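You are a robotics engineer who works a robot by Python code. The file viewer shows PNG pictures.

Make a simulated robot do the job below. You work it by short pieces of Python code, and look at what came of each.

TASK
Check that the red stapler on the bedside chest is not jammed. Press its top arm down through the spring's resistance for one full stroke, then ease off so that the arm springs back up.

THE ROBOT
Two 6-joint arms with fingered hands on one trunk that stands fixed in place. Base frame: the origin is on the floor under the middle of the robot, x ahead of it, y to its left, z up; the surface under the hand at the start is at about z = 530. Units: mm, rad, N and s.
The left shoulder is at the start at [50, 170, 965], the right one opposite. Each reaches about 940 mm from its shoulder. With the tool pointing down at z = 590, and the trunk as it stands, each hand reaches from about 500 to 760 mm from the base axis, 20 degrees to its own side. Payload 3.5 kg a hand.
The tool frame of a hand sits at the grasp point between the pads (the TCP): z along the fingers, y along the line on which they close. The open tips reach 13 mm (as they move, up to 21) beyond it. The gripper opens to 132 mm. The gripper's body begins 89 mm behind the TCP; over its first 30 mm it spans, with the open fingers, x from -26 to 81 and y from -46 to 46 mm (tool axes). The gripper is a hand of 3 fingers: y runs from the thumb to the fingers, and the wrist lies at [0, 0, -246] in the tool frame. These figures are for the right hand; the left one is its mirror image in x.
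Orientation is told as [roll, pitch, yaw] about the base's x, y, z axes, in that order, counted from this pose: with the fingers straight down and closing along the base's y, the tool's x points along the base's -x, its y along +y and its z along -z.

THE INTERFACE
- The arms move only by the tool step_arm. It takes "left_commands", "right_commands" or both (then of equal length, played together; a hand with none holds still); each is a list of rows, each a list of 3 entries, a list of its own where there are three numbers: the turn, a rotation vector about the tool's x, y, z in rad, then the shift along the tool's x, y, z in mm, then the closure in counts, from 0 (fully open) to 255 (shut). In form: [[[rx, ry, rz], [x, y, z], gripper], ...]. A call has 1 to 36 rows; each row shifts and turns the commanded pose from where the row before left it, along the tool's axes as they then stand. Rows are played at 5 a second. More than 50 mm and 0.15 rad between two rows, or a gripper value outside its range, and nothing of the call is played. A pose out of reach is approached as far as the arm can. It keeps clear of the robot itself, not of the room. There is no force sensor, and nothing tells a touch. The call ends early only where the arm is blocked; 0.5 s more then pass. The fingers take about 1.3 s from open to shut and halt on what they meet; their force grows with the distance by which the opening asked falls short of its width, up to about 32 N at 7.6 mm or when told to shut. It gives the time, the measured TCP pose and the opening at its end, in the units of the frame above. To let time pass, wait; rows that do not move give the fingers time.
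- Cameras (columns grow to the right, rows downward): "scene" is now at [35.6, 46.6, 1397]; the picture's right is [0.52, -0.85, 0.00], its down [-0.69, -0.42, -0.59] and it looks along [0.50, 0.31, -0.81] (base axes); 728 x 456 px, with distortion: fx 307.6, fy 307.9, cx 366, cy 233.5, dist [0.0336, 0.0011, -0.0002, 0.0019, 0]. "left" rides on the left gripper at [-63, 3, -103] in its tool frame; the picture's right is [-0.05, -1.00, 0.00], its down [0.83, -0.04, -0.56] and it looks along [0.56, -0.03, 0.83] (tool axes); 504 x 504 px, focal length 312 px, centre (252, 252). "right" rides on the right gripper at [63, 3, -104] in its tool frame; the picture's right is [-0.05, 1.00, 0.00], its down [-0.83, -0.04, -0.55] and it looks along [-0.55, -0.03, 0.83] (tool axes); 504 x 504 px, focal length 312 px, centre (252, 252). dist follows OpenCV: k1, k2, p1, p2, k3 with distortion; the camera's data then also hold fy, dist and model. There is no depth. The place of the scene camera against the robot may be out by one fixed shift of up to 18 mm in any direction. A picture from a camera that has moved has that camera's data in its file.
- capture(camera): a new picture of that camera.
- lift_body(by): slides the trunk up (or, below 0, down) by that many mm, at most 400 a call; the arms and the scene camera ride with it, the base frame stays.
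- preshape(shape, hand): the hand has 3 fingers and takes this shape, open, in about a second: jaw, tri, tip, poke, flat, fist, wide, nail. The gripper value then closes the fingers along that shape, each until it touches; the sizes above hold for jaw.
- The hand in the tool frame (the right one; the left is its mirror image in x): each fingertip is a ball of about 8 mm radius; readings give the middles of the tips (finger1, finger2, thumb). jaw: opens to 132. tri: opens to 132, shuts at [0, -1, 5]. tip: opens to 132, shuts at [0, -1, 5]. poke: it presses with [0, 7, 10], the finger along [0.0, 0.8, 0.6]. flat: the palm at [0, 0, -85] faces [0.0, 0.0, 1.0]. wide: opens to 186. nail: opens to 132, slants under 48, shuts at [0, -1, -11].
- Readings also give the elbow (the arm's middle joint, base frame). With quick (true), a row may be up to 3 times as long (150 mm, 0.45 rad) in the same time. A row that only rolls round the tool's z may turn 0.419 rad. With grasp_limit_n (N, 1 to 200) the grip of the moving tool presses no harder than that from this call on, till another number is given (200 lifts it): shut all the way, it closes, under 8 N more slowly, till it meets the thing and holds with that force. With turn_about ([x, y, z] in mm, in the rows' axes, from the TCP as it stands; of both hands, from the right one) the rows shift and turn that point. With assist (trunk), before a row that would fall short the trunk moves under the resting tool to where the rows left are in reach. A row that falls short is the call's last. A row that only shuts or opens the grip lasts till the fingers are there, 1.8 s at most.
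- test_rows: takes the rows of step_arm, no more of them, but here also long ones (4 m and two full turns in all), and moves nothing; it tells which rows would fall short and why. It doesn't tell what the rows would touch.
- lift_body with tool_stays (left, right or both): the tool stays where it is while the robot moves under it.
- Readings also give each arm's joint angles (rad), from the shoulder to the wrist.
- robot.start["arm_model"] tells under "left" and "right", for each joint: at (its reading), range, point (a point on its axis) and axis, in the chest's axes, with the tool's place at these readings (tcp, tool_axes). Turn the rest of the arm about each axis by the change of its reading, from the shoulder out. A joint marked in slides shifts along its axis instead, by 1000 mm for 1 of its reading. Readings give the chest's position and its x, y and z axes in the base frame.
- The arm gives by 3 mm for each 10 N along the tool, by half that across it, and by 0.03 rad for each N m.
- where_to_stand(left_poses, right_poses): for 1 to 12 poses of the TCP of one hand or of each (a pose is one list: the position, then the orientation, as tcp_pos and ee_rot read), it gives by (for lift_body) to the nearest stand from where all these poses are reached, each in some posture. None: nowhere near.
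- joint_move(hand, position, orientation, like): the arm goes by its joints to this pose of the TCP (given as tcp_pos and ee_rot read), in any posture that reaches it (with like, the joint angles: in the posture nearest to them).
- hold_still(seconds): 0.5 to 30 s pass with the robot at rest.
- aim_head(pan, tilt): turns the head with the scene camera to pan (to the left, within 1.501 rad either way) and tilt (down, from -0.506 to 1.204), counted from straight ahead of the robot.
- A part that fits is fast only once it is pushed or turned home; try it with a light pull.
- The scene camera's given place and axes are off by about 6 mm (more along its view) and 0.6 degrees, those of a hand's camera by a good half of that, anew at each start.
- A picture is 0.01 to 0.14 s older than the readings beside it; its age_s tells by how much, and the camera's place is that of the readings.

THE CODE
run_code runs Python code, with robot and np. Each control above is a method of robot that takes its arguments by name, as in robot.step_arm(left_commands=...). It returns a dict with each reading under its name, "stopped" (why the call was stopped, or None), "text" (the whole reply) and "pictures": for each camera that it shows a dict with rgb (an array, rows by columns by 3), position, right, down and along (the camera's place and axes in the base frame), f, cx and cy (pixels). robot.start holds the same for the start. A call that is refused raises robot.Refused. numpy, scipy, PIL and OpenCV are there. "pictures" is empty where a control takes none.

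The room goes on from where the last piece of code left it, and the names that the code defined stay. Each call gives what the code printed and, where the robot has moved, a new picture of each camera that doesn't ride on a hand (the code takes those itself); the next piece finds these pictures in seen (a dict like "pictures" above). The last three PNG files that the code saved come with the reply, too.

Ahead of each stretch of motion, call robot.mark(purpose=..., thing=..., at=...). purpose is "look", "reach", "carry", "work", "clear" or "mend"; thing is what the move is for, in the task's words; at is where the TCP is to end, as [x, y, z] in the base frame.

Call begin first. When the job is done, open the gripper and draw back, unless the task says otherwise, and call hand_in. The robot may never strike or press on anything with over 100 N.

Request:
begin()

```text
The code runs in /workdir/runs/start0.
clock: 0.0
left_tcp_pos: [368.4, 520.6, 774.1]
left_ee_rot: [-0.001, 0.0, 0.0]
left_gripper_width: 131.6
left_shape: jaw
left_fingertips: [[-12.8, 73.9, 5.5], [11.8, 74.5, 5.1], [0.4, -74.9, 4.1]]
left_joint angles: [0.836, 1.693, 0.0, 0.056, 0.0, -1.693, 0.735]
left_elbow: [300.7, 448.2, 1008.5]
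right_tcp_pos: [633.3, 84.9, 810.3]
right_ee_rot: [0.0, -0.001, -0.001]
right_gripper_width: 131.8
right_shape: jaw
right_fingertips: [[11.7, 73.3, 4.9], [-11.9, 73.8, 5.6], [0.1, -74.2, 4.2]]
right_joint angles: [-0.412, 1.714, 0.0, 0.222, 0.0, -1.714, -1.159]
right_elbow: [542.9, 43.1, 1042.6]
trunk travel left (down, up): [-450.0, 260.0]
chest position: [2.7, 1.7, 963.4]
chest axes: [[1.0, 0.0, -0.0008], [0.0, 1.0, -0.0008], [0.0008, 0.0008, 1.0]]
head pan, tilt: [0.548, 0.941]
at 0 s; pictures: scene
```

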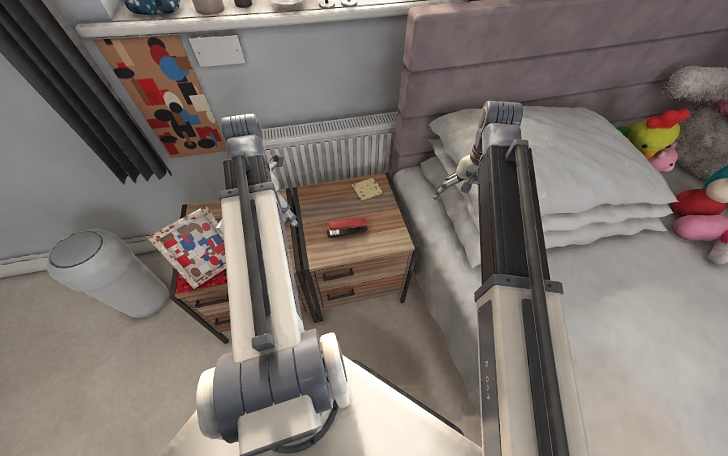

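```python
from PIL import Image
import cv2
print(robot.start.keys())
s=robot.start['pictures']['scene']
print({k:v for k,v in s.items() if k!='rgb'})
print(robot.start['arm_model'])
im=Image.fromarray(s['rgb'])
im.crop((290,165,430,305)).resize((980,980),Image.BICUBIC).save('crop.png')
L=robot.capture(camera='left'); R=robot.capture(camera='right')
print(L['text'])
l=L['pictures']['left']; r=R['pictures']['right']
Image.fromarray(l['rgb']).resize((1008,1008),Image.BICUBIC).save('l.png')
Image.fromarray(r['rgb']).resize((1008,1008),Image.BICUBIC).save('r.png')
print({k:v for k,v in l.items() if k!='rgb'})
print({k:v for k,v in r.items() if k!='rgb'})
```

```text
dict_keys(['stopped', 'text', 'clock', 'left_tcp_pos', 'left_ee_rot', 'left_gripper_width', 'left_shape', 'left_fingertips', 'left_joint angles', 'left_elbow', 'right_tcp_pos', 'right_ee_rot', 'right_gripper_width', 'right_shape', 'right_fingertips', 'right_joint angles', 'right_elbow', 'trunk travel left (down, up)', 'chest position', 'chest axes', 'head pan, tilt', 'pictures', 'arm_model'])
{'position': array([  35.6,   46.6, 1397. ]), 'right': array([ 5.215e-01, -8.533e-01,  2.000e-04]), 'down': array([-0.6896, -0.4216, -0.5889]), 'along': array([ 0.5026,  0.3069, -0.8082]), 'f': 307.6, 'cx': 366.0, 'cy': 233.5, 'fy': 307.9, 'dist': array([ 0.0336,  0.0011, -0.0002,  0.0019,  0.    ]), 'model': 'radial', 'age_s': 0.019}
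{'left': {'at': [0.83566, 1.69314, 0.0, 0.05585, -0.00035, -1.69262, 0.73513], 'range': [[-1.8675, 1.8675], [0.66323, 2.40855], [0.0, 0.0], [0.0, 0.27925], [-2.86234, 2.86234], [-2.00713, 2.00713], [-3.00197, 3.00197]], 'point': [[49.3, 169.4, -129.1], [49.2, 169.3, 0.9], [248.9, 390.1, 37.9], [299.4, 446.0, 47.2], [299.4, 446.0, 47.2], [365.9, 519.6, 59.5], [366.0, 519.7, -5.5]], 'axis': [[-0.0008, -0.0008, 1.0], [0.7418, -0.6706, 0.0001], [0.0, 0.0, 0.0], [0.6655, 0.7362, 0.1231], [-0.6655, -0.7362, -0.1231], [0.7418, -0.6706, -0.0003], [-0.0008, -0.0013, 1.0]], 'slides': [False, False, False, True, False, False, False], 'tcp': [366.1, 519.9, -186.8], 'tool_axes': [[-1.0, -0.0002, -0.0008], [-0.0002, 1.0, 0.0013], [0.0008, 0.0013, -1.0]]}, 'right': {'at': [-0.41225, 1.71444, 0.0, 0.22201, -0.00017, -1.71444, -1.15855], 'range': [[-1.8675, 1.8675], [0.66323, 2.40855], [0.0, 0.0], [0.0, 0.27925], [-2.86234, 2.86234], [-2.00713, 2.00713], [-3.00197, 3.00197]], 'point': [[49.3, -170.6, -129.3], [49.2, -170.7, 0.7], [321.2, -51.8, 43.9], [540.7, 44.1, 78.8], [540.7, 44.1, 78.8], [631.4, 83.8, 93.3], [631.4, 83.8, 28.3]], 'axis': [[0.0008, 0.0008, -1.0], [0.4006, -0.9162, -0.0004], [0.0, 0.0, 0.0], [0.9067, 0.3964, 0.1442], [0.9067, 0.3964, 0.1442], [0.4006, -0.9162, -0.0003], [0.0009, 0.0007, -1.0]], 'slides': [False, False, False, True, False, False, False], 'tcp': [631.6, 83.9, -153.1], 'tool_axes': [[-1.0, 0.0, -0.0009], [0.0, 1.0, 0.0007], [0.0009, 0.0007, -1.0]]}}
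taken
{'position': array([431.6, 525.1, 879. ]), 'right': array([ 0.0535, -0.9985,  0.    ]), 'down': array([-0.8304, -0.0444,  0.5555]), 'along': array([-0.5547, -0.0297, -0.8315]), 'f': 311.8, 'cx': 252.0, 'cy': 252.0, 'age_s': 0.027}
{'position': array([568.5,  88.4, 914.1]), 'right': array([ 0.0527,  0.9986, -0.0025]), 'down': array([ 0.831 , -0.0425,  0.5547]), 'along': array([ 0.5538, -0.0313, -0.8321]), 'f': 311.8, 'cx': 252.0, 'cy': 252.0, 'age_s': 0.041}
at 0 s; pictures: crop.png, l.png, r.png
```

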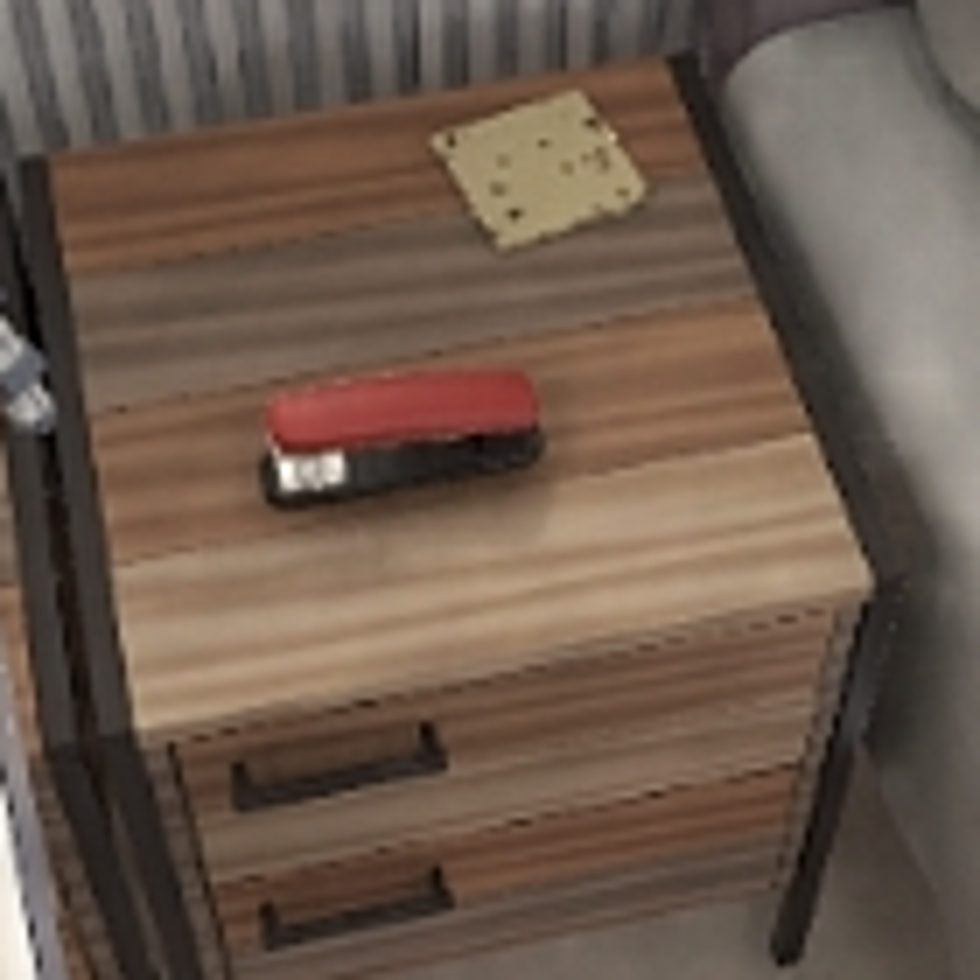

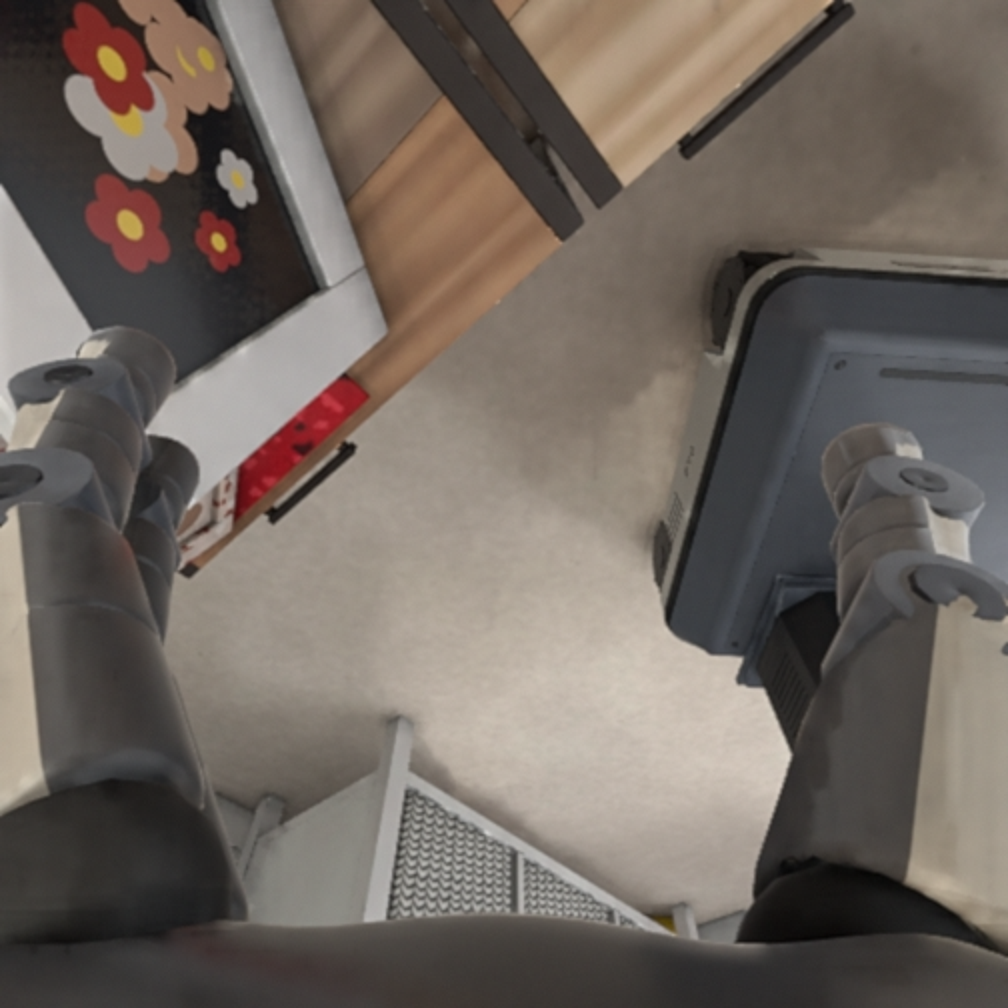

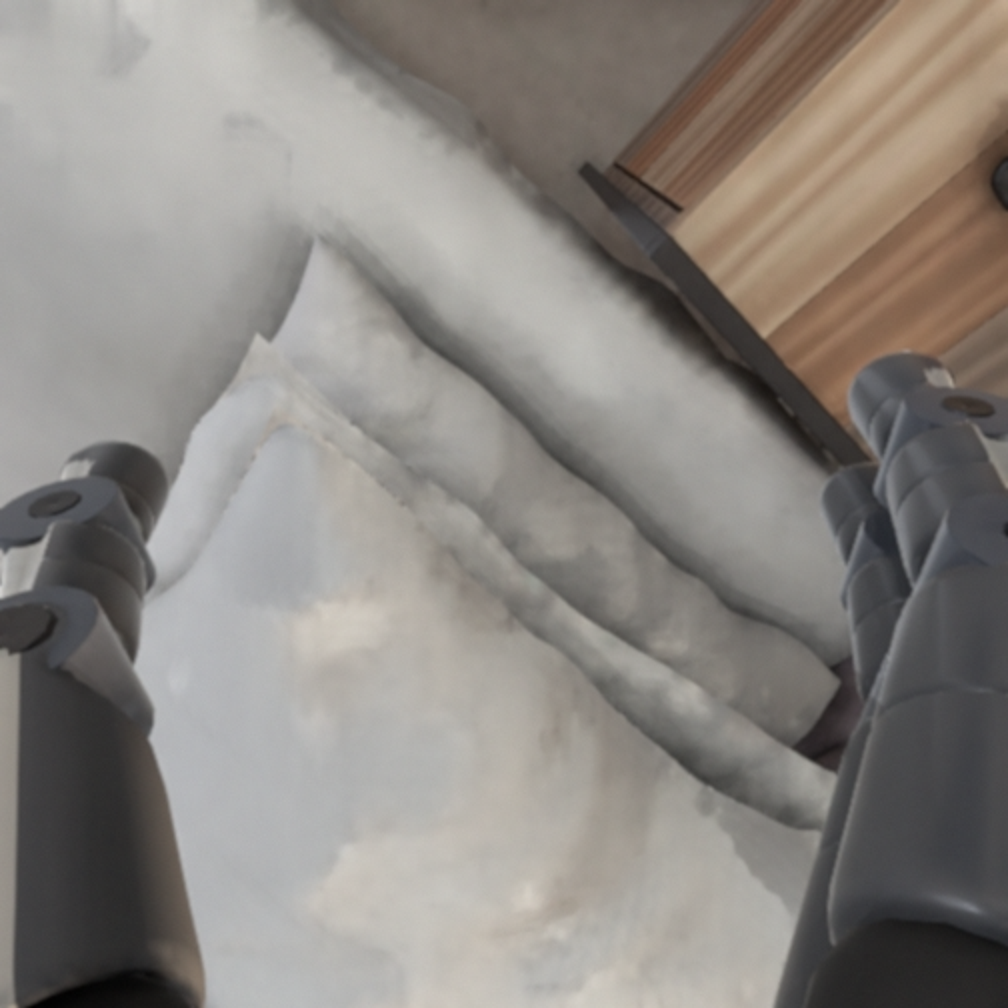

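```python
def ray(c,u,v):
    if 'dist' in c and c.get('dist') is not None:
        K=np.array([[c['f'],0,c['cx']],[0,c.get('fy',c['f']),c['cy']],[0,0,1]])
        x,y=cv2.undistortPoints(np.array([[[u,v]]],float),K,np.array(c['dist']))[0,0]
    else:
        x=(u-c['cx'])/c['f'];y=(v-c['cy'])/c['f']
    d=x*np.array(c['right'])+y*np.array(c['down'])+np.array(c['along'])
    return np.array(c['position'],float),d/np.linalg.norm(d)
def onz(c,u,v,z):
    p,d=ray(c,u,v);return p+d*(z-p[2])/d[2]
def tri(*obs):
    A=np.zeros((3,3));b=np.zeros(3);rs=[]
    for c,u,v in obs:
        p,d=ray(c,u,v);M=np.eye(3)-np.outer(d,d);A+=M;b+=M@p;rs.append((p,M))
    X=np.linalg.solve(A,b)
    return X,[float(np.linalg.norm(M@(X-p))) for p,M in rs]
def proj(c,X):
    d=np.array(X,float)-c['position']
    x,y,z=d@c['right'],d@c['down'],d@c['along']
    x/=z;y/=z
    if c.get('dist') is not None:
        k1,k2,p1,p2,k3=c['dist'];r2=x*x+y*y;f=1+k1*r2+k2*r2*r2
        x,y=x*f+2*p1*x*y+p2*(r2+2*x*x),y*f+p1*(r2+2*y*y)+2*p2*x*y
    return np.array([c['f']*x+c['cx'],c.get('fy',c['f'])*y+c['cy']])
def cs(u,v): return (290+(u+.5)/7-.5,165+(v+.5)/7-.5)
np.set_printoptions(precision=1,suppress=True)
print('FL wood corner',tri((s,*cs(137,733)),(l,622/2,187/2)))
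print('FR wood corner',tri((s,*cs(872,585)),(r,668/2,232/2)))
print('plank line R',tri((s,*cs(812,435)),(r,765/2,337/2)))
for z in (530,):
  for n,p in dict(FL=(137,733),FR=(872,585),BL=(48,157),BR=(668,58),baseFL=(275,505),baseFR=(543,462)).items():
    print(n,onz(s,*cs(*p),z))
for z in (560,575,590):
  print(z,'front',onz(s,*cs(272,415),z),'back',onz(s,*cs(535,395),z))
print(onz(r,995/2,185/2,540))
```

```text
FL wood corner (array([379.9, 465.4, 498.3]), [12.28636847853246, 12.286368478532404])
FR wood corner (array([659.6, 209.3, 445.9]), [11.832412048148916, 11.8324120481489])
plank line R (array([748.5, 294.1, 422.1]), [6.0819954752317305, 6.081995475231654])
FL [358.2 457.6 530. ]
FR [607.3 205.8 530. ]
BL [624.6 725.3 530. ]
BR [874.9 468.9 530. ]
baseFL [496.  478.4 530. ]
baseFR [587.7 379.  530. ]
560 front [523.6 496.3 560. ] back [601.8 392.4 560. ]
575 front [514.9 488.3 575. ] back [591.7 386.2 575. ]
590 front [506.1 480.2 590. ] back [581.6 380.  590. ]
[625.5 348.3 540. ]
at 0 s; pictures: none, as the robot has not moved
```

```python
def crop(c,box,k,name,grid=10):
    from PIL import ImageDraw
    im=Image.fromarray(c['rgb']).crop(box).resize(((box[2]-box[0])*k,(box[3]-box[1])*k),Image.BICUBIC)
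    d=ImageDraw.Draw(im)
    for u in range(-(-box[0]//grid)*grid,box[2],grid):
        x=(u-box[0]+.5)*k; d.line([(x,0),(x,8)],fill='yellow'); d.text((x+2,8),str(u),fill='yellow')
    for v in range(-(-box[1]//grid)*grid,box[3],grid):
        y=(v-box[1]+.5)*k; d.line([(0,y),(8,y)],fill='yellow'); d.text((10,y-5),str(v),fill='yellow')
    im.save(name)
crop(s,(280,170,430,330),7,'a.png')
crop(l,(180,0,440,140),4,'b.png',20)
crop(r,(280,0,504,250),4,'c.png',20)
```

```text
at 0 s; pictures: a.png, b.png, c.png
```

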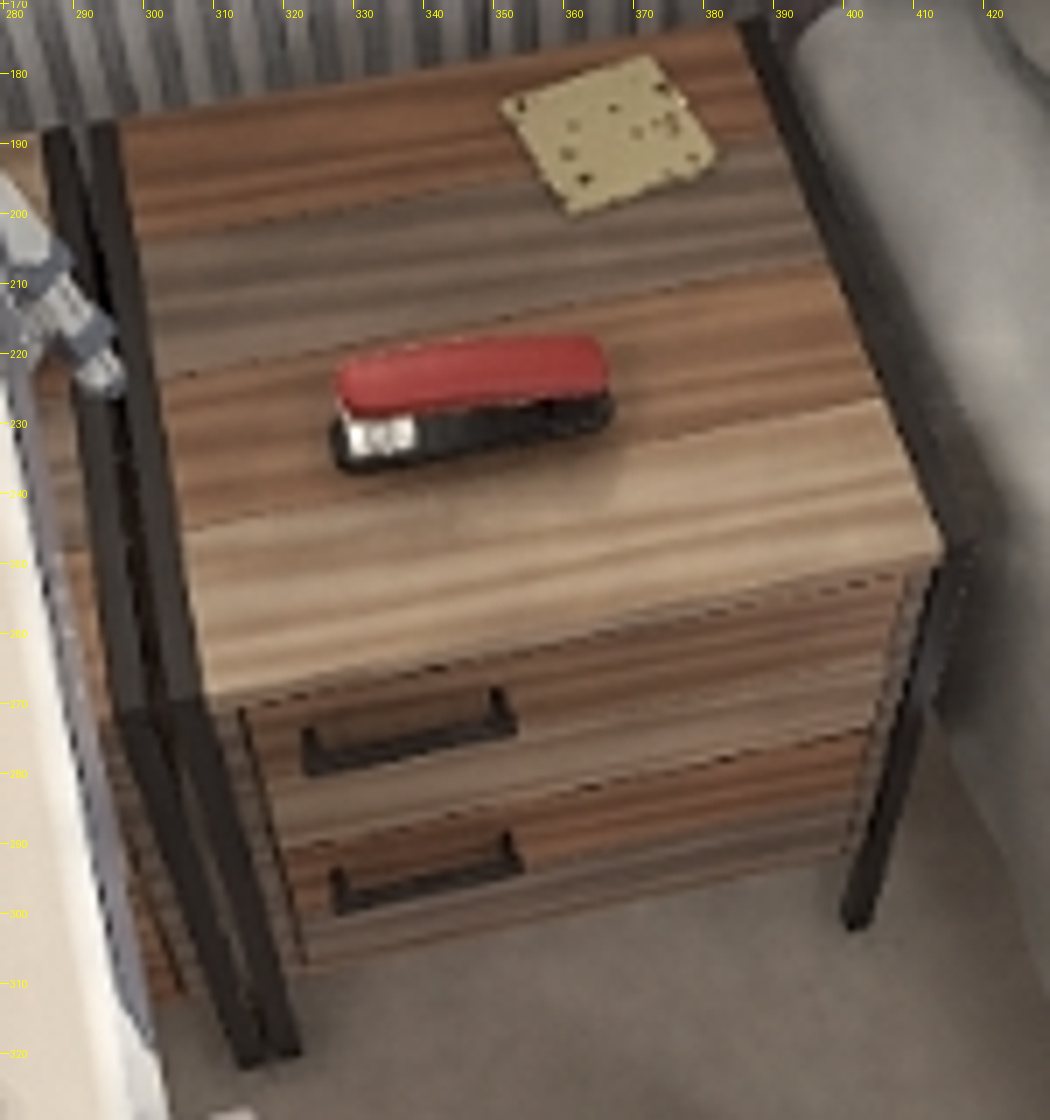

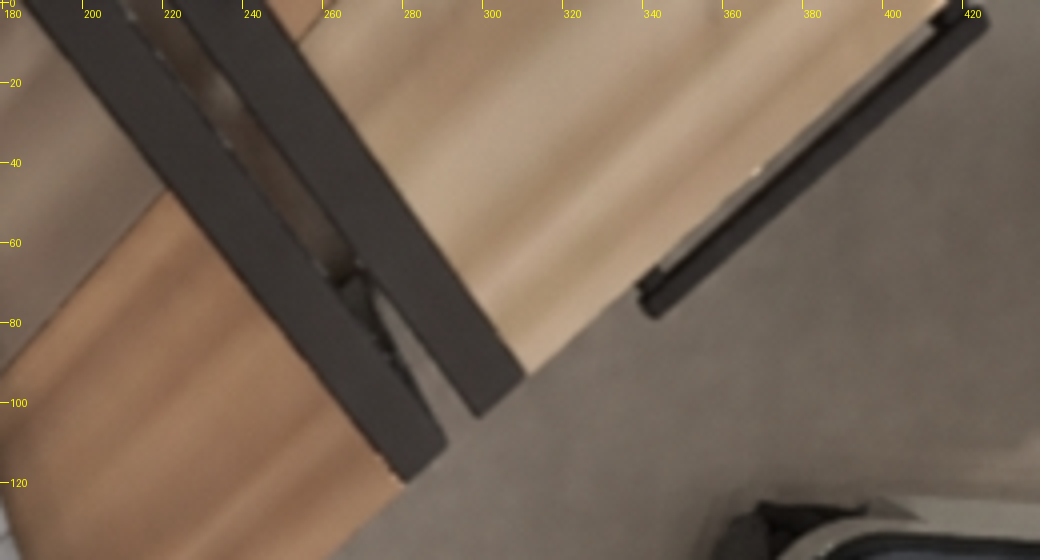

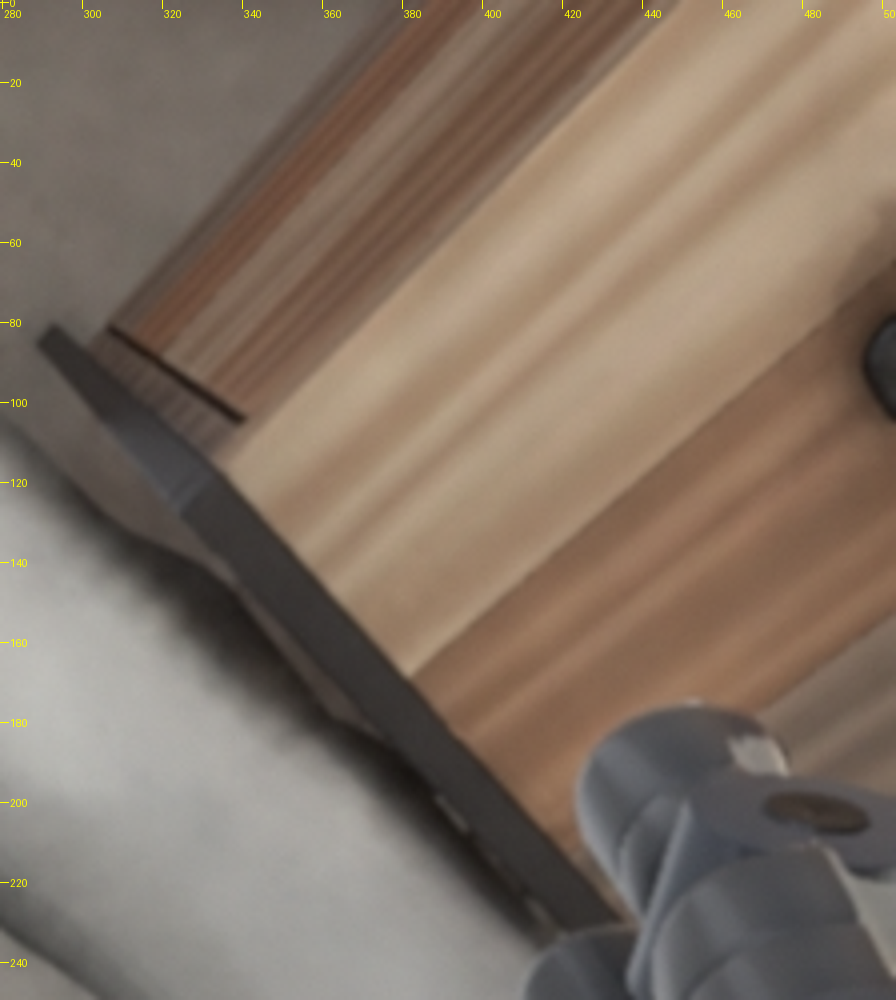

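```python
from scipy.optimize import least_squares
from scipy.spatial.transform import Rotation as Rot
def adj(c,dp,dr):
    c2=dict(c);Rm=Rot.from_rotvec(dr).as_matrix()
    c2['position']=np.array(c['position'])+dp
    for k in('right','down','along'):c2[k]=Rm@np.array(c[k])
    return c2
def A_(u,v):return np.array([280+u/7-.5,170+v/7-.5])
def B_(u,v):return np.array([180+u/4-.5,v/4-.5])
def C_(u,v):return np.array([280+u/4-.5,v/4-.5])
def res(p,show=False):
    ox,oy,z,yaw,W,D,pl,t1,t2,t3=p[:10]
    S=adj(s,p[10:13],p[13:16]);Lc=adj(l,p[16:19],p[19:22]);Rc=adj(r,p[22:25],p[25:28])
    e1=np.array([np.cos(yaw),np.sin(yaw),0]);e2=np.array([-np.sin(yaw),np.cos(yaw),0]);O=np.array([ox,oy,z])
    P=lambda a,b,h=0:O+a*e1+b*e2+np.array([0,0,h])
    ob=[(S,P(0,0),A_(204,695),.5),(S,P(W,0),A_(945,548),.5),(S,P(0,D),A_(117,121),.5),(S,P(W,D),A_(735,23),.5),
        (S,P(0,pl),A_(182,533),.5),(S,P(W,pl),A_(882,398),.5),(S,P(W+9,0,-z),A_(857,931),1),(S,P(-9,0,-z),A_(288,1057),1),
        (Lc,P(0,0),B_(528,375),.5),(Lc,P(0,pl),B_(297,46),.5),(Lc,P(t1,0),B_(945,0),.7),
        (Rc,P(W,0),C_(222,467),.7),(Rc,P(W,pl),C_(410,679),.5),(Rc,P(t2,0),C_(682,0),.7),(Rc,P(t3,pl),C_(896,257),.7),(Rc,P(W+9,0,-z),C_(45,333),1)]
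    out=[]
    for c,X,uv,sg in ob:
        e=proj(c,X)-uv
        if show:print(X,e)
        out+=list(e/sg)
    out+=list(p[10:13]/9)+list(p[13:16]/.007)+list(p[16:19]/2.5)+list(p[19:22]/.005)+list(p[22:25]/2.5)+list(p[25:28]/.005)
    return np.array(out)
p0=np.r_[380,465,500,-0.79,370,390,90,100,200,200,np.zeros(18)]
sol=least_squares(res,p0,x_scale='jac');p=sol.x
res(p,True)
np.set_printoptions(precision=3,suppress=True)
print(p,sol.cost); print(np.sqrt(np.diag(np.linalg.inv(sol.jac.T@sol.jac)))[:10])
S=adj(s,p[10:13],p[13:16]);Z=p[2]
np.set_printoptions(precision=1,suppress=True)
crop(s,(420,150,500,215),12,'a.png')
crop(s,(255,140,320,240),10,'b.png')
crop(s,(318,208,378,248),18,'c.png',5)
print(proj(S,[633.3,84.9-74.2,810.3-4]),proj(s,[633.3,84.9-74.2,810.3-4]),proj(S,[368.4,520.6-74.9,770]),proj(s,[368.4,520.6-74.9,770]))
```

```text
[386.5 455.7 486.6] [0.2 0.3]
[651.2 188.9 486.6] [-0.2  0.1]
[666.9 734.  486.6] [0.1 0.1]
[931.6 467.2 486.6] [-0.1 -0.1]
[457.4 526.  486.6] [-0.3 -0.5]
[722.1 259.3 486.6] [ 0.2 -0.2]
[657.5 182.5   0. ] [0.2 0.4]
[380.1 462.1   0. ] [0.7 0.8]
[386.5 455.7 486.6] [0.3 0.3]
[457.4 526.  486.6] [-0.3 -0.2]
[474.8 366.6 486.6] [-0. -0.]
[651.2 188.9 486.6] [0.3 0.6]
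[722.1 259.3 486.6] [-0.4 -0.6]
[541.1 299.9 486.6] [0.3 0.3]
[603.5 378.7 486.6] [-0.1 -0.1]
[657.5 182.5   0. ] [0.4 0.4]
[386.479 455.663 486.563  -0.789 375.79  395.091  99.871 125.451 219.503
 207.459   5.639 -12.465   5.103  -0.012  -0.004  -0.005  -0.968   0.682
   2.16    0.001   0.002   0.      0.533   0.28   -2.98   -0.      0.
  -0.001] 8.649103926578142
[2.367 2.542 4.443 0.004 2.596 4.023 1.195 1.627 2.838 2.938]
[493.6 214.2] [504.6 213.6] [292.6 222.1] [301.4 222.5]
at 0 s; pictures: a.png, b.png, c.png
```

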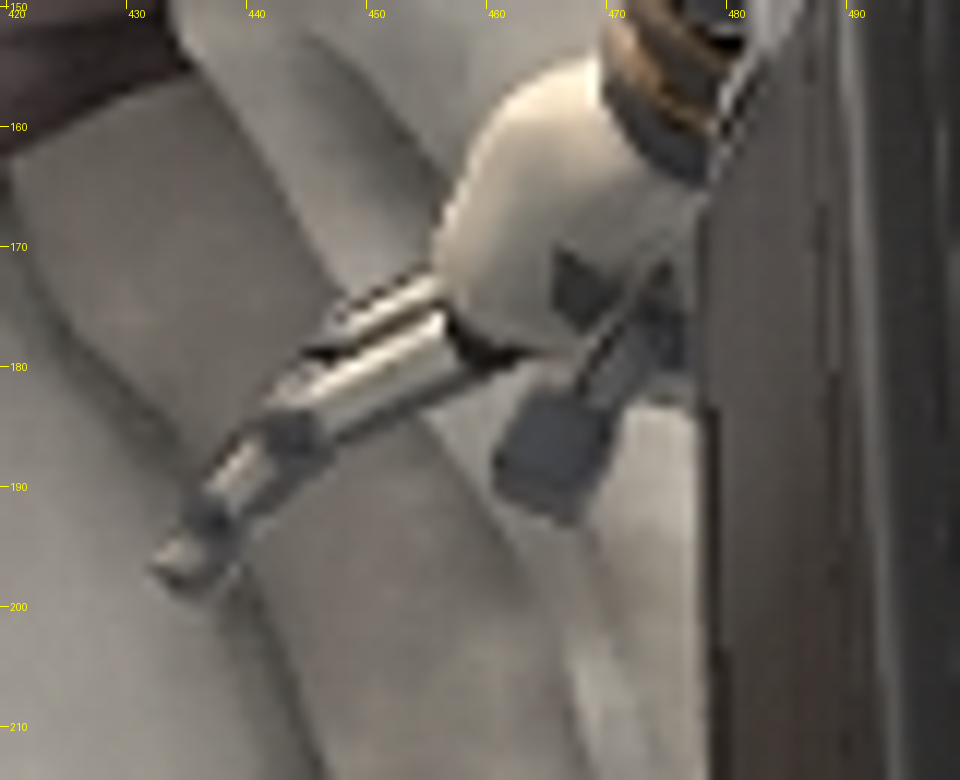

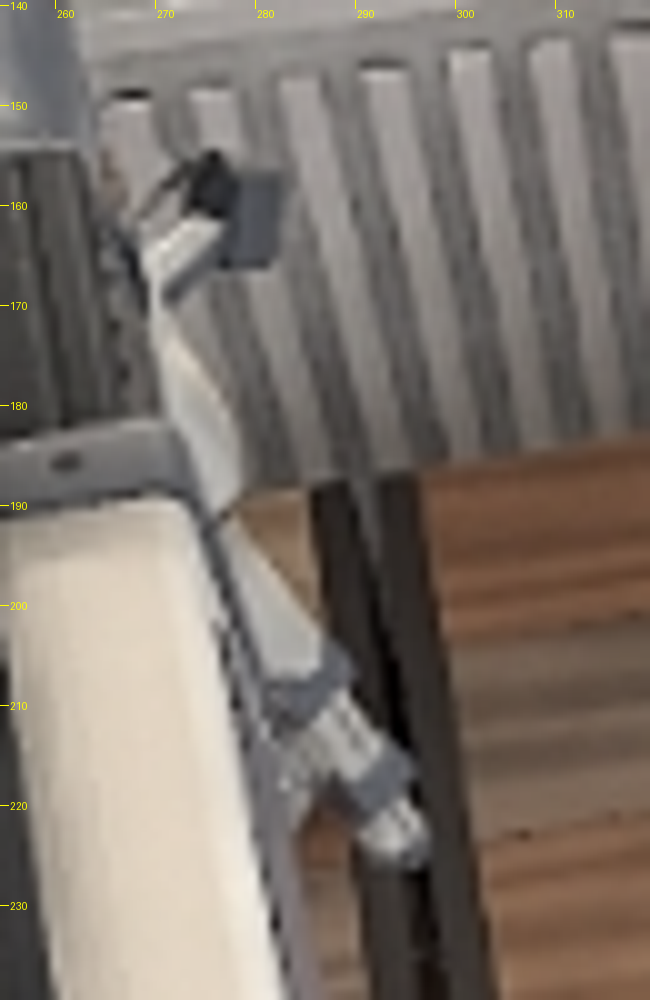

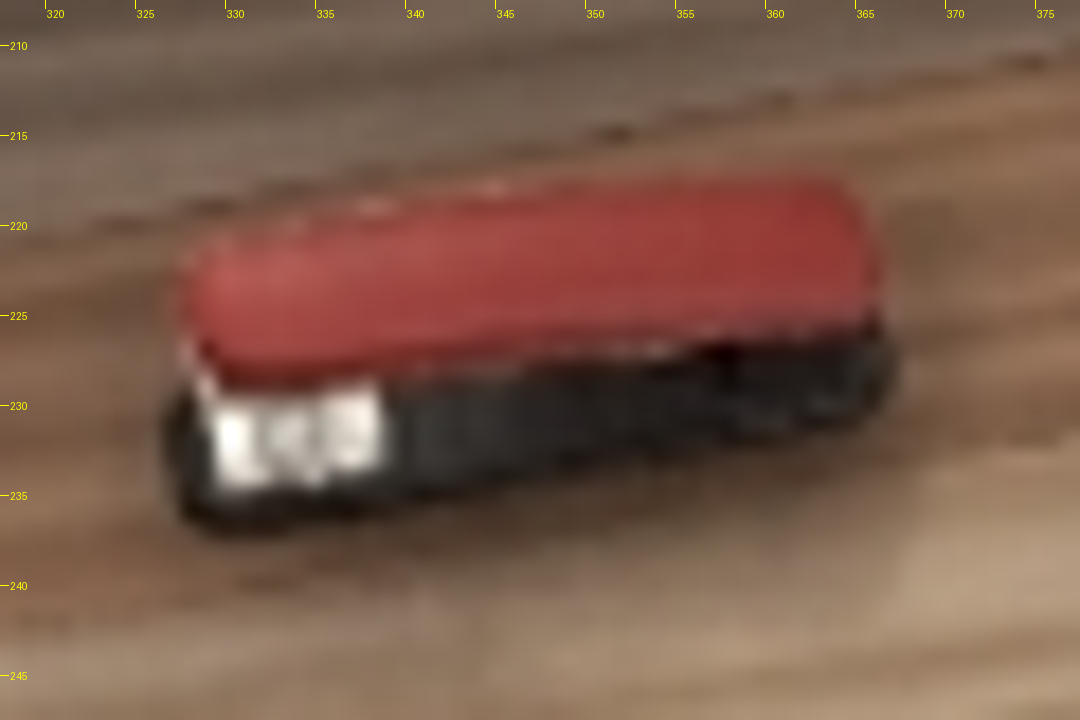

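```python
def res2(p):
    S=adj(s,p[10:13],p[13:16])
    return np.r_[res(p),(proj(S,[368.0,445.7,770.0])-[293.8,223.0])/.7,(proj(S,[621.6,158.2,805.4])-[434.8,196.5])/.7]
sol=least_squares(res2,p,x_scale='jac');p=sol.x
print(p[:7],p[10:13],sol.cost,res2(p)[-4:],np.sqrt(np.diag(np.linalg.inv(sol.jac.T@sol.jac)))[:3])
S=adj(s,p[10:13],p[13:16]);Z=p[2];Rc=adj(r,p[22:25],p[25:28])
def D_(u,v):return np.array([318+u/18-.5,208+v/18-.5])
print('base near edge',onz(S,*D_(230,538),Z),onz(S,*D_(830,433),Z))
print('base ends',onz(S,*D_(162,440),Z+10),onz(S,*D_(898,365),Z+10))
print('anvil',onz(S,*D_(298,440),Z+12))
print('hinge end from right cam',onz(Rc,*C_(864,365),Z+8))
for h in (40,50,55,60,65,70):
    print(h,'front',onz(S,*D_(185,298),Z+h),'mid',onz(S,*D_(530,255),Z+h),'back',onz(S,*D_(868,238),Z+h))
```

```text
[385.6 456.2 489.9  -0.8 378.8 398.1  99.2] [  1.2 -16.2  16.4] 11.319535656424422 [-0.7  0.3  0.9 -0.6] [1.9 2.1 3.5]
base near edge [531.9 469.9 489.9] [618.9 379.7 489.9]
base ends [539.3 491.  499.9] [634.8 373.1 499.9]
anvil [552.8 466.5 501.9]
hinge end from right cam [632.  371.9 497.9]
40 front [554.1 492.6 529.9] mid [599.8 439.6 529.9] back [639.6 383.6 529.9]
50 front [548.3 487.3 539.9] mid [593.5 435.  539.9] back [632.8 379.6 539.9]
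55 front [545.3 484.7 544.9] mid [590.3 432.7 544.9] back [629.4 377.6 544.9]
60 front [542.4 482.1 549.9] mid [587.1 430.4 549.9] back [626.  375.7 549.9]
65 front [539.5 479.5 554.9] mid [583.9 428.  554.9] back [622.6 373.7 554.9]
70 front [536.6 476.9 559.9] mid [580.7 425.7 559.9] back [619.2 371.7 559.9]
at 0 s; pictures: none, as the robot has not moved
```

```python
R0=np.diag([-1.,1,-1])
def Rof(e): return Rot.from_euler('xyz',e).as_matrix()@R0
cmd={'p':np.array(robot.start['left_tcp_pos'],float),'R':Rof(robot.start['left_ee_rot']),'g':0}
def plan(pt,e,n,g=None,smooth=True,via=None):
    p0,Ra=cmd['p'],cmd['R'];Rb=Rof(e);g0=cmd['g'];g=g0 if g is None else g
    rv=Rot.from_matrix(Ra.T@Rb).as_rotvec();rows=[];pp,Rp=p0,Ra;pt=np.array(pt,float)
    for i in range(1,n+1):
        t=i/n;u=t*t*(3-2*t) if smooth else t
        pn=p0+(pt-p0)*u if via is None else (1-u)**2*p0+2*u*(1-u)*np.array(via,float)+u*u*pt
        Rn=Ra@Rot.from_rotvec(rv*u).as_matrix()
        rows.append([Rot.from_matrix(Rp.T@Rn).as_rotvec().tolist(),(Rp.T@(pn-pp)).tolist(),int(round(g0+(g-g0)*t))])
        pp,Rp=pn,Rn
    return rows,dict(p=pt,R=Rb,g=g)
def go(*a,**k):
    rows,new=plan(*a,**k);o=robot.step_arm(left_commands=rows);cmd.update(new);return o
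T=[548,470,680];E=[0,0,0.73]
rows,_=plan(T,E,9,g=255,via=[470,490,760])
t=robot.test_rows(left_commands=rows+[[[0,0,0],[0,0,170],255]]);print(t['text'])
```

```text
every row is in reach
left fingertips at the last pose, as now bent (base frame): [[506.0, 534.0, 508.0], [488.0, 518.0, 508.0], [596.0, 415.0, 509.0]]
at 0 s; pictures: scene
```

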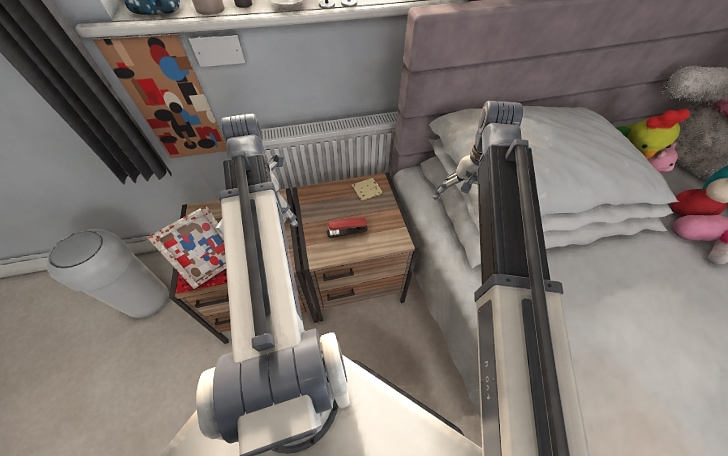

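```python
robot.mark(purpose="reach",thing="red stapler",at=T)
o=go(T,E,9,g=255,via=[470,490,760]);print(o['text'])
c1=robot.capture(camera='left')['pictures']['left']
Image.fromarray(c1['rgb']).resize((1008,1008),Image.BICUBIC).save('l.png')
print({k:v for k,v in c1.items() if k!='rgb'})
```

```text
clock: 3.0
left_tcp_pos: [547.0, 470.8, 683.6]
left_ee_rot: [0.004, 0.002, 0.731]
left_gripper_width: 16.5
left_shape: jaw
left_fingertips: [[-12.6, 11.9, 5.0], [12.0, 12.4, 5.3], [-0.3, -23.0, 5.3]]
left_joint angles: [0.545, 1.513, 0.0, 0.162, -0.003, -1.515, 1.759]
left_elbow: [460.7, 420.2, 935.5]
right_tcp_pos: [633.3, 84.9, 809.8]
right_ee_rot: [-0.001, 0.001, -0.001]
right_gripper_width: 131.8
right_shape: jaw
right_fingertips: [[11.7, 73.3, 4.9], [-11.9, 73.8, 5.6], [0.1, -74.2, 4.2]]
right_joint angles: [-0.412, 1.714, 0.0, 0.222, 0.0, -1.716, -1.159]
right_elbow: [542.7, 45.8, 1042.6]
left joints allow a turn about the tool's z of: [4.712, -1.222]
trunk travel left (down, up): [-450.0, 260.0]
chest position: [2.9, 1.7, 963.3]
chest axes: [[1.0, 0.0, -0.001], [0.0, 1.0, -0.0007], [0.001, 0.0007, 1.0]]
head pan, tilt: [0.548, 0.941]
{'position': array([593.9, 516.6, 786.3]), 'right': array([ 0.7, -0.7, -0. ]), 'down': array([-0.6, -0.6,  0.6]), 'along': array([-0.4, -0.4, -0.8]), 'f': 311.8, 'cx': 252.0, 'cy': 252.0, 'age_s': 0.023}
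at 3 s; pictures: scene, l.png
```

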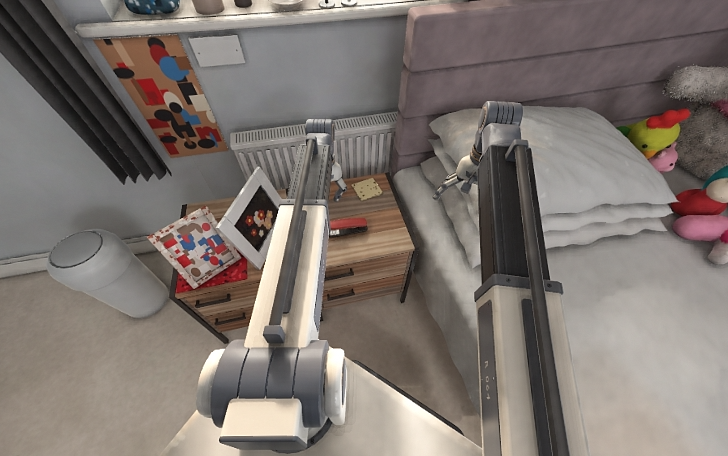

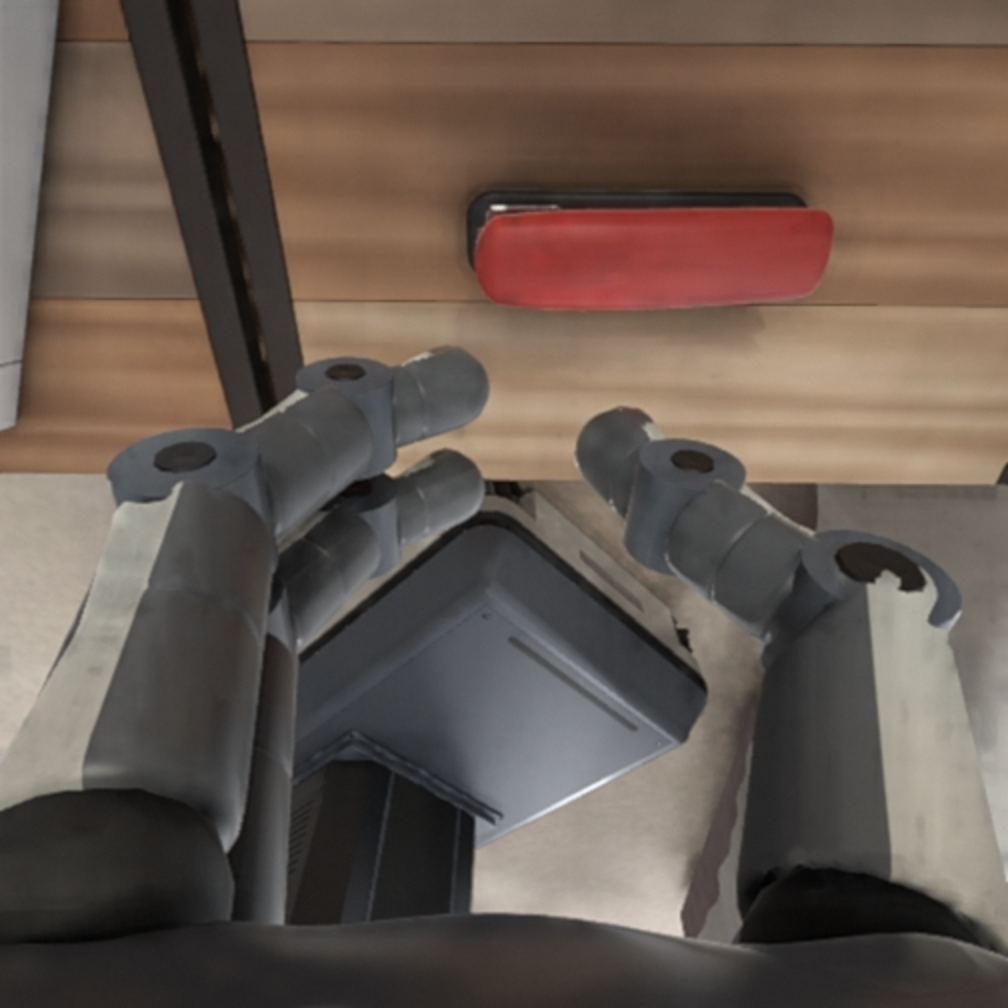

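```python
C=robot.capture(camera='left');print(C['text'],C.keys())
c1=C['pictures']['left']
Image.fromarray(c1['rgb']).resize((1008,1008),Image.BICUBIC).save('l.png')
crop(c1,(220,80,430,170),5,'b.png')
np.set_printoptions(precision=3,suppress=True)
print({k:v for k,v in c1.items() if k!='rgb'})
s1=seen['scene']
crop(s1,(200,150,400,290),5,'a.png')
```

```text
taken dict_keys(['stopped', 'text', 'taken', 'pictures'])
{'position': array([593.9, 516.7, 786.1]), 'right': array([ 0.707, -0.707, -0.003]), 'down': array([-0.587, -0.589,  0.556]), 'along': array([-0.395, -0.391, -0.831]), 'f': 311.8, 'cx': 252.0, 'cy': 252.0, 'age_s': 0.042}
at 3 s; pictures: l.png, b.png, a.png
```

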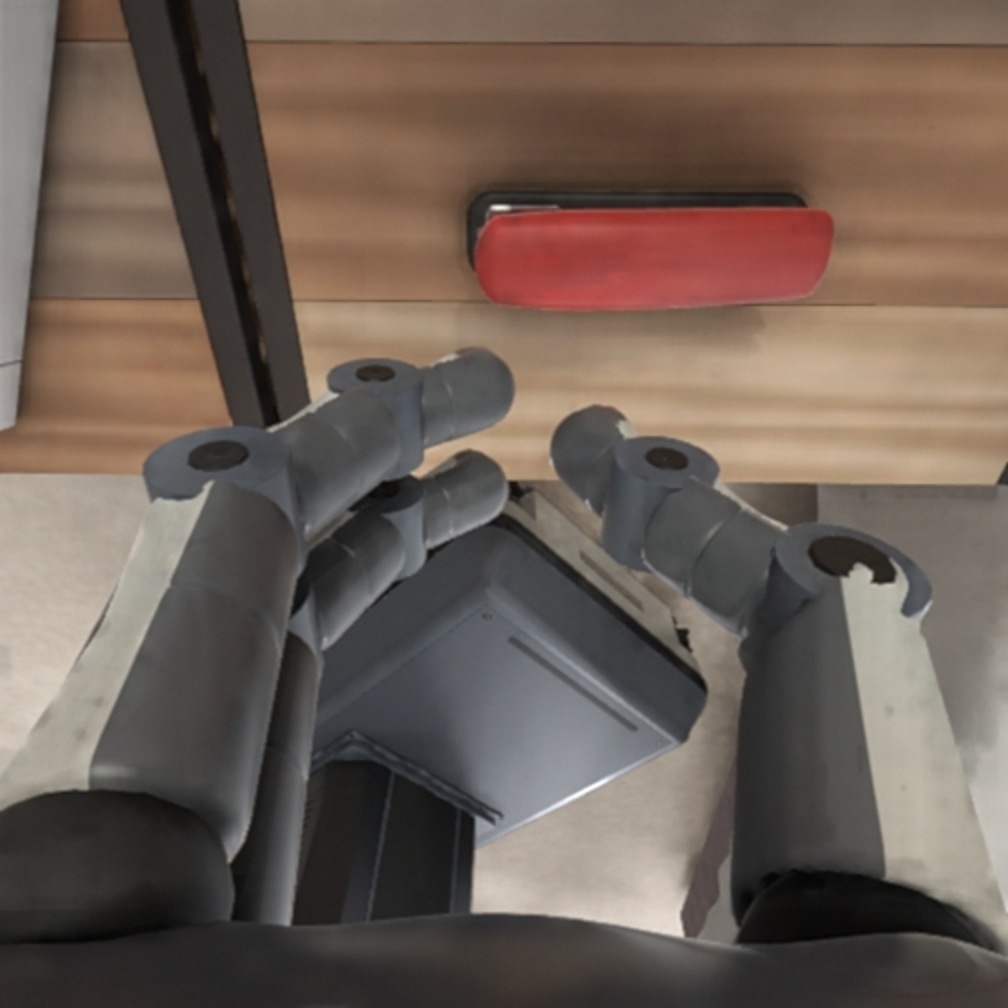

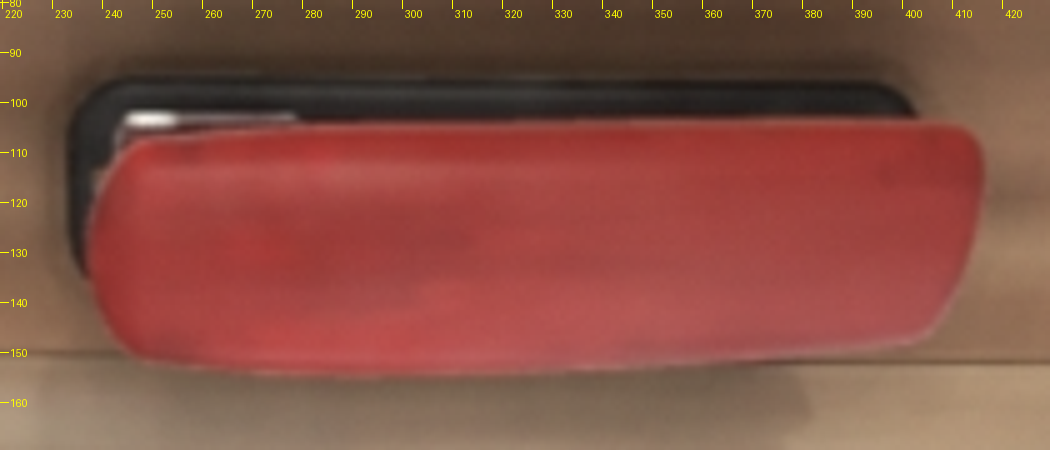

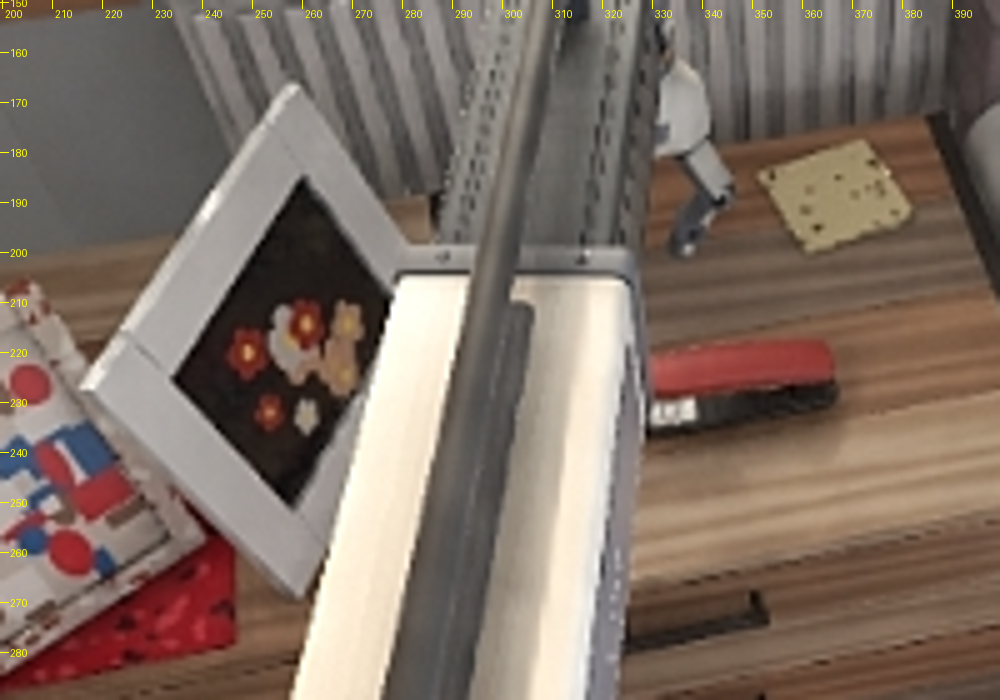

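```python
def H_(u,v):return np.array([u/2-.5,v/2-.5])
def toolR(c):return np.c_[c['right'],c['down'],c['along']]
def adjL(c,p):
    M=toolR(c)@toolR(l).T
    return adj(c,M@p[16:19],M@p[19:22])
def res3(p,show=False):
    ox,oy,z,yaw,W,D,pl=p[:7];pl2,ta,tb,tc=p[28:32]
    S=adj(s,p[10:13],p[13:16]);C1=adjL(c1,p)
    e1=np.array([np.cos(yaw),np.sin(yaw),0]);e2=np.array([-np.sin(yaw),np.cos(yaw),0]);O=np.array([ox,oy,z])
    P=lambda a,b,h=0:O+a*e1+b*e2+np.array([0,0,h])
    ob=[(C1,P(0,pl),H_(291,301),.6),(C1,P(0,pl2),H_(245,41),.6),(C1,P(ta,pl),H_(1000,307),.6),(C1,P(tb,pl2),H_(1000,45),.6),(C1,P(tc,0),H_(600,481),.7),(C1,P(W,0),H_(997,484),1),
        (S,P(0,pl2),A_(158,380),.5),(S,P(W,pl2),A_(829,258),.5)]
    out=[]
    for c,X,uv,sg in ob:
        e=proj(c,X)-uv
        if show:print(X,e)
        out+=list(e/sg)
    return np.r_[res2(p[:28]),out]
sol=least_squares(res3,np.r_[p[:28],198,330,280,180],x_scale='jac');p=sol.x;res3(p,True)
print(p,sol.cost,np.sqrt(np.diag(np.linalg.inv(sol.jac.T@sol.jac)))[:3])
np.set_printoptions(precision=1,suppress=True)
S=adj(s,p[10:13],p[13:16]);Z=p[2];C1=adjL(c1,p)
def F_(u,v):return np.array([220+u/5-.5,80+v/5-.5])
print('base far edge',onz(C1,*F_(130,82),Z+6),onz(C1,*F_(870,80),Z+6))
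print('base near edge',onz(S,*D_(230,538),Z+1),onz(S,*D_(830,433),Z+1))
print('front tip',tri((C1,*F_(86,245)),(S,*D_(180,305))))
print('anvil far front corner',tri((C1,*F_(125,114)),(S,*D_(203,385))))
print('anvil far rear corner',tri((C1,*F_(297,114)),(S,*D_(376,380))))
print('rear',tri((C1,*F_(975,235)),(S,*D_(872,245))))
```

```text
[455.429 529.419 487.127] [0.593 0.253]
[526.676 600.307 487.127] [-0.313 -0.059]
[694.376 289.26  487.127] [ 0.001 -0.166]
[733.989 391.944 487.127] [-0.     0.045]
[495.096 347.862 487.127] [-0.002  0.192]
[653.559 188.595 487.127] [-0.29  0.37]
[526.676 600.307 487.127] [-0.171  0.106]
[795.651 329.97  487.127] [0.011 0.337]
[384.585 458.932 487.127  -0.788 381.352 400.234  99.936 125.447 224.963
 213.032   0.74  -18.767  18.026  -0.01   -0.003  -0.002  -2.837   2.246
   3.162   0.005   0.002   0.003   2.018   0.037  -2.458  -0.     -0.001
  -0.002 200.442 338.78  293.929 156.682] 14.348024029753821 [0.979 1.1   1.845]
base far edge [557.8 495.2 493.1] [647.6 406.4 493.1]
base near edge [531.5 472.  488.1] [618.8 381.5 488.1]
front tip (array([543.1, 487.4, 542.6]), [0.5811800365820327, 0.5811800365821254])
anvil far front corner (array([554.2, 493.1, 499.8]), [0.40240434503781514, 0.4024043450378273])
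anvil far rear corner (array([576.4, 469.3, 492. ]), [2.5420048501630212, 2.542004850163158])
rear (array([641.9, 385.8, 523.3]), [0.03454096525832257, 0.034540965258248776])
at 3 s; pictures: none, as the robot has not moved
```

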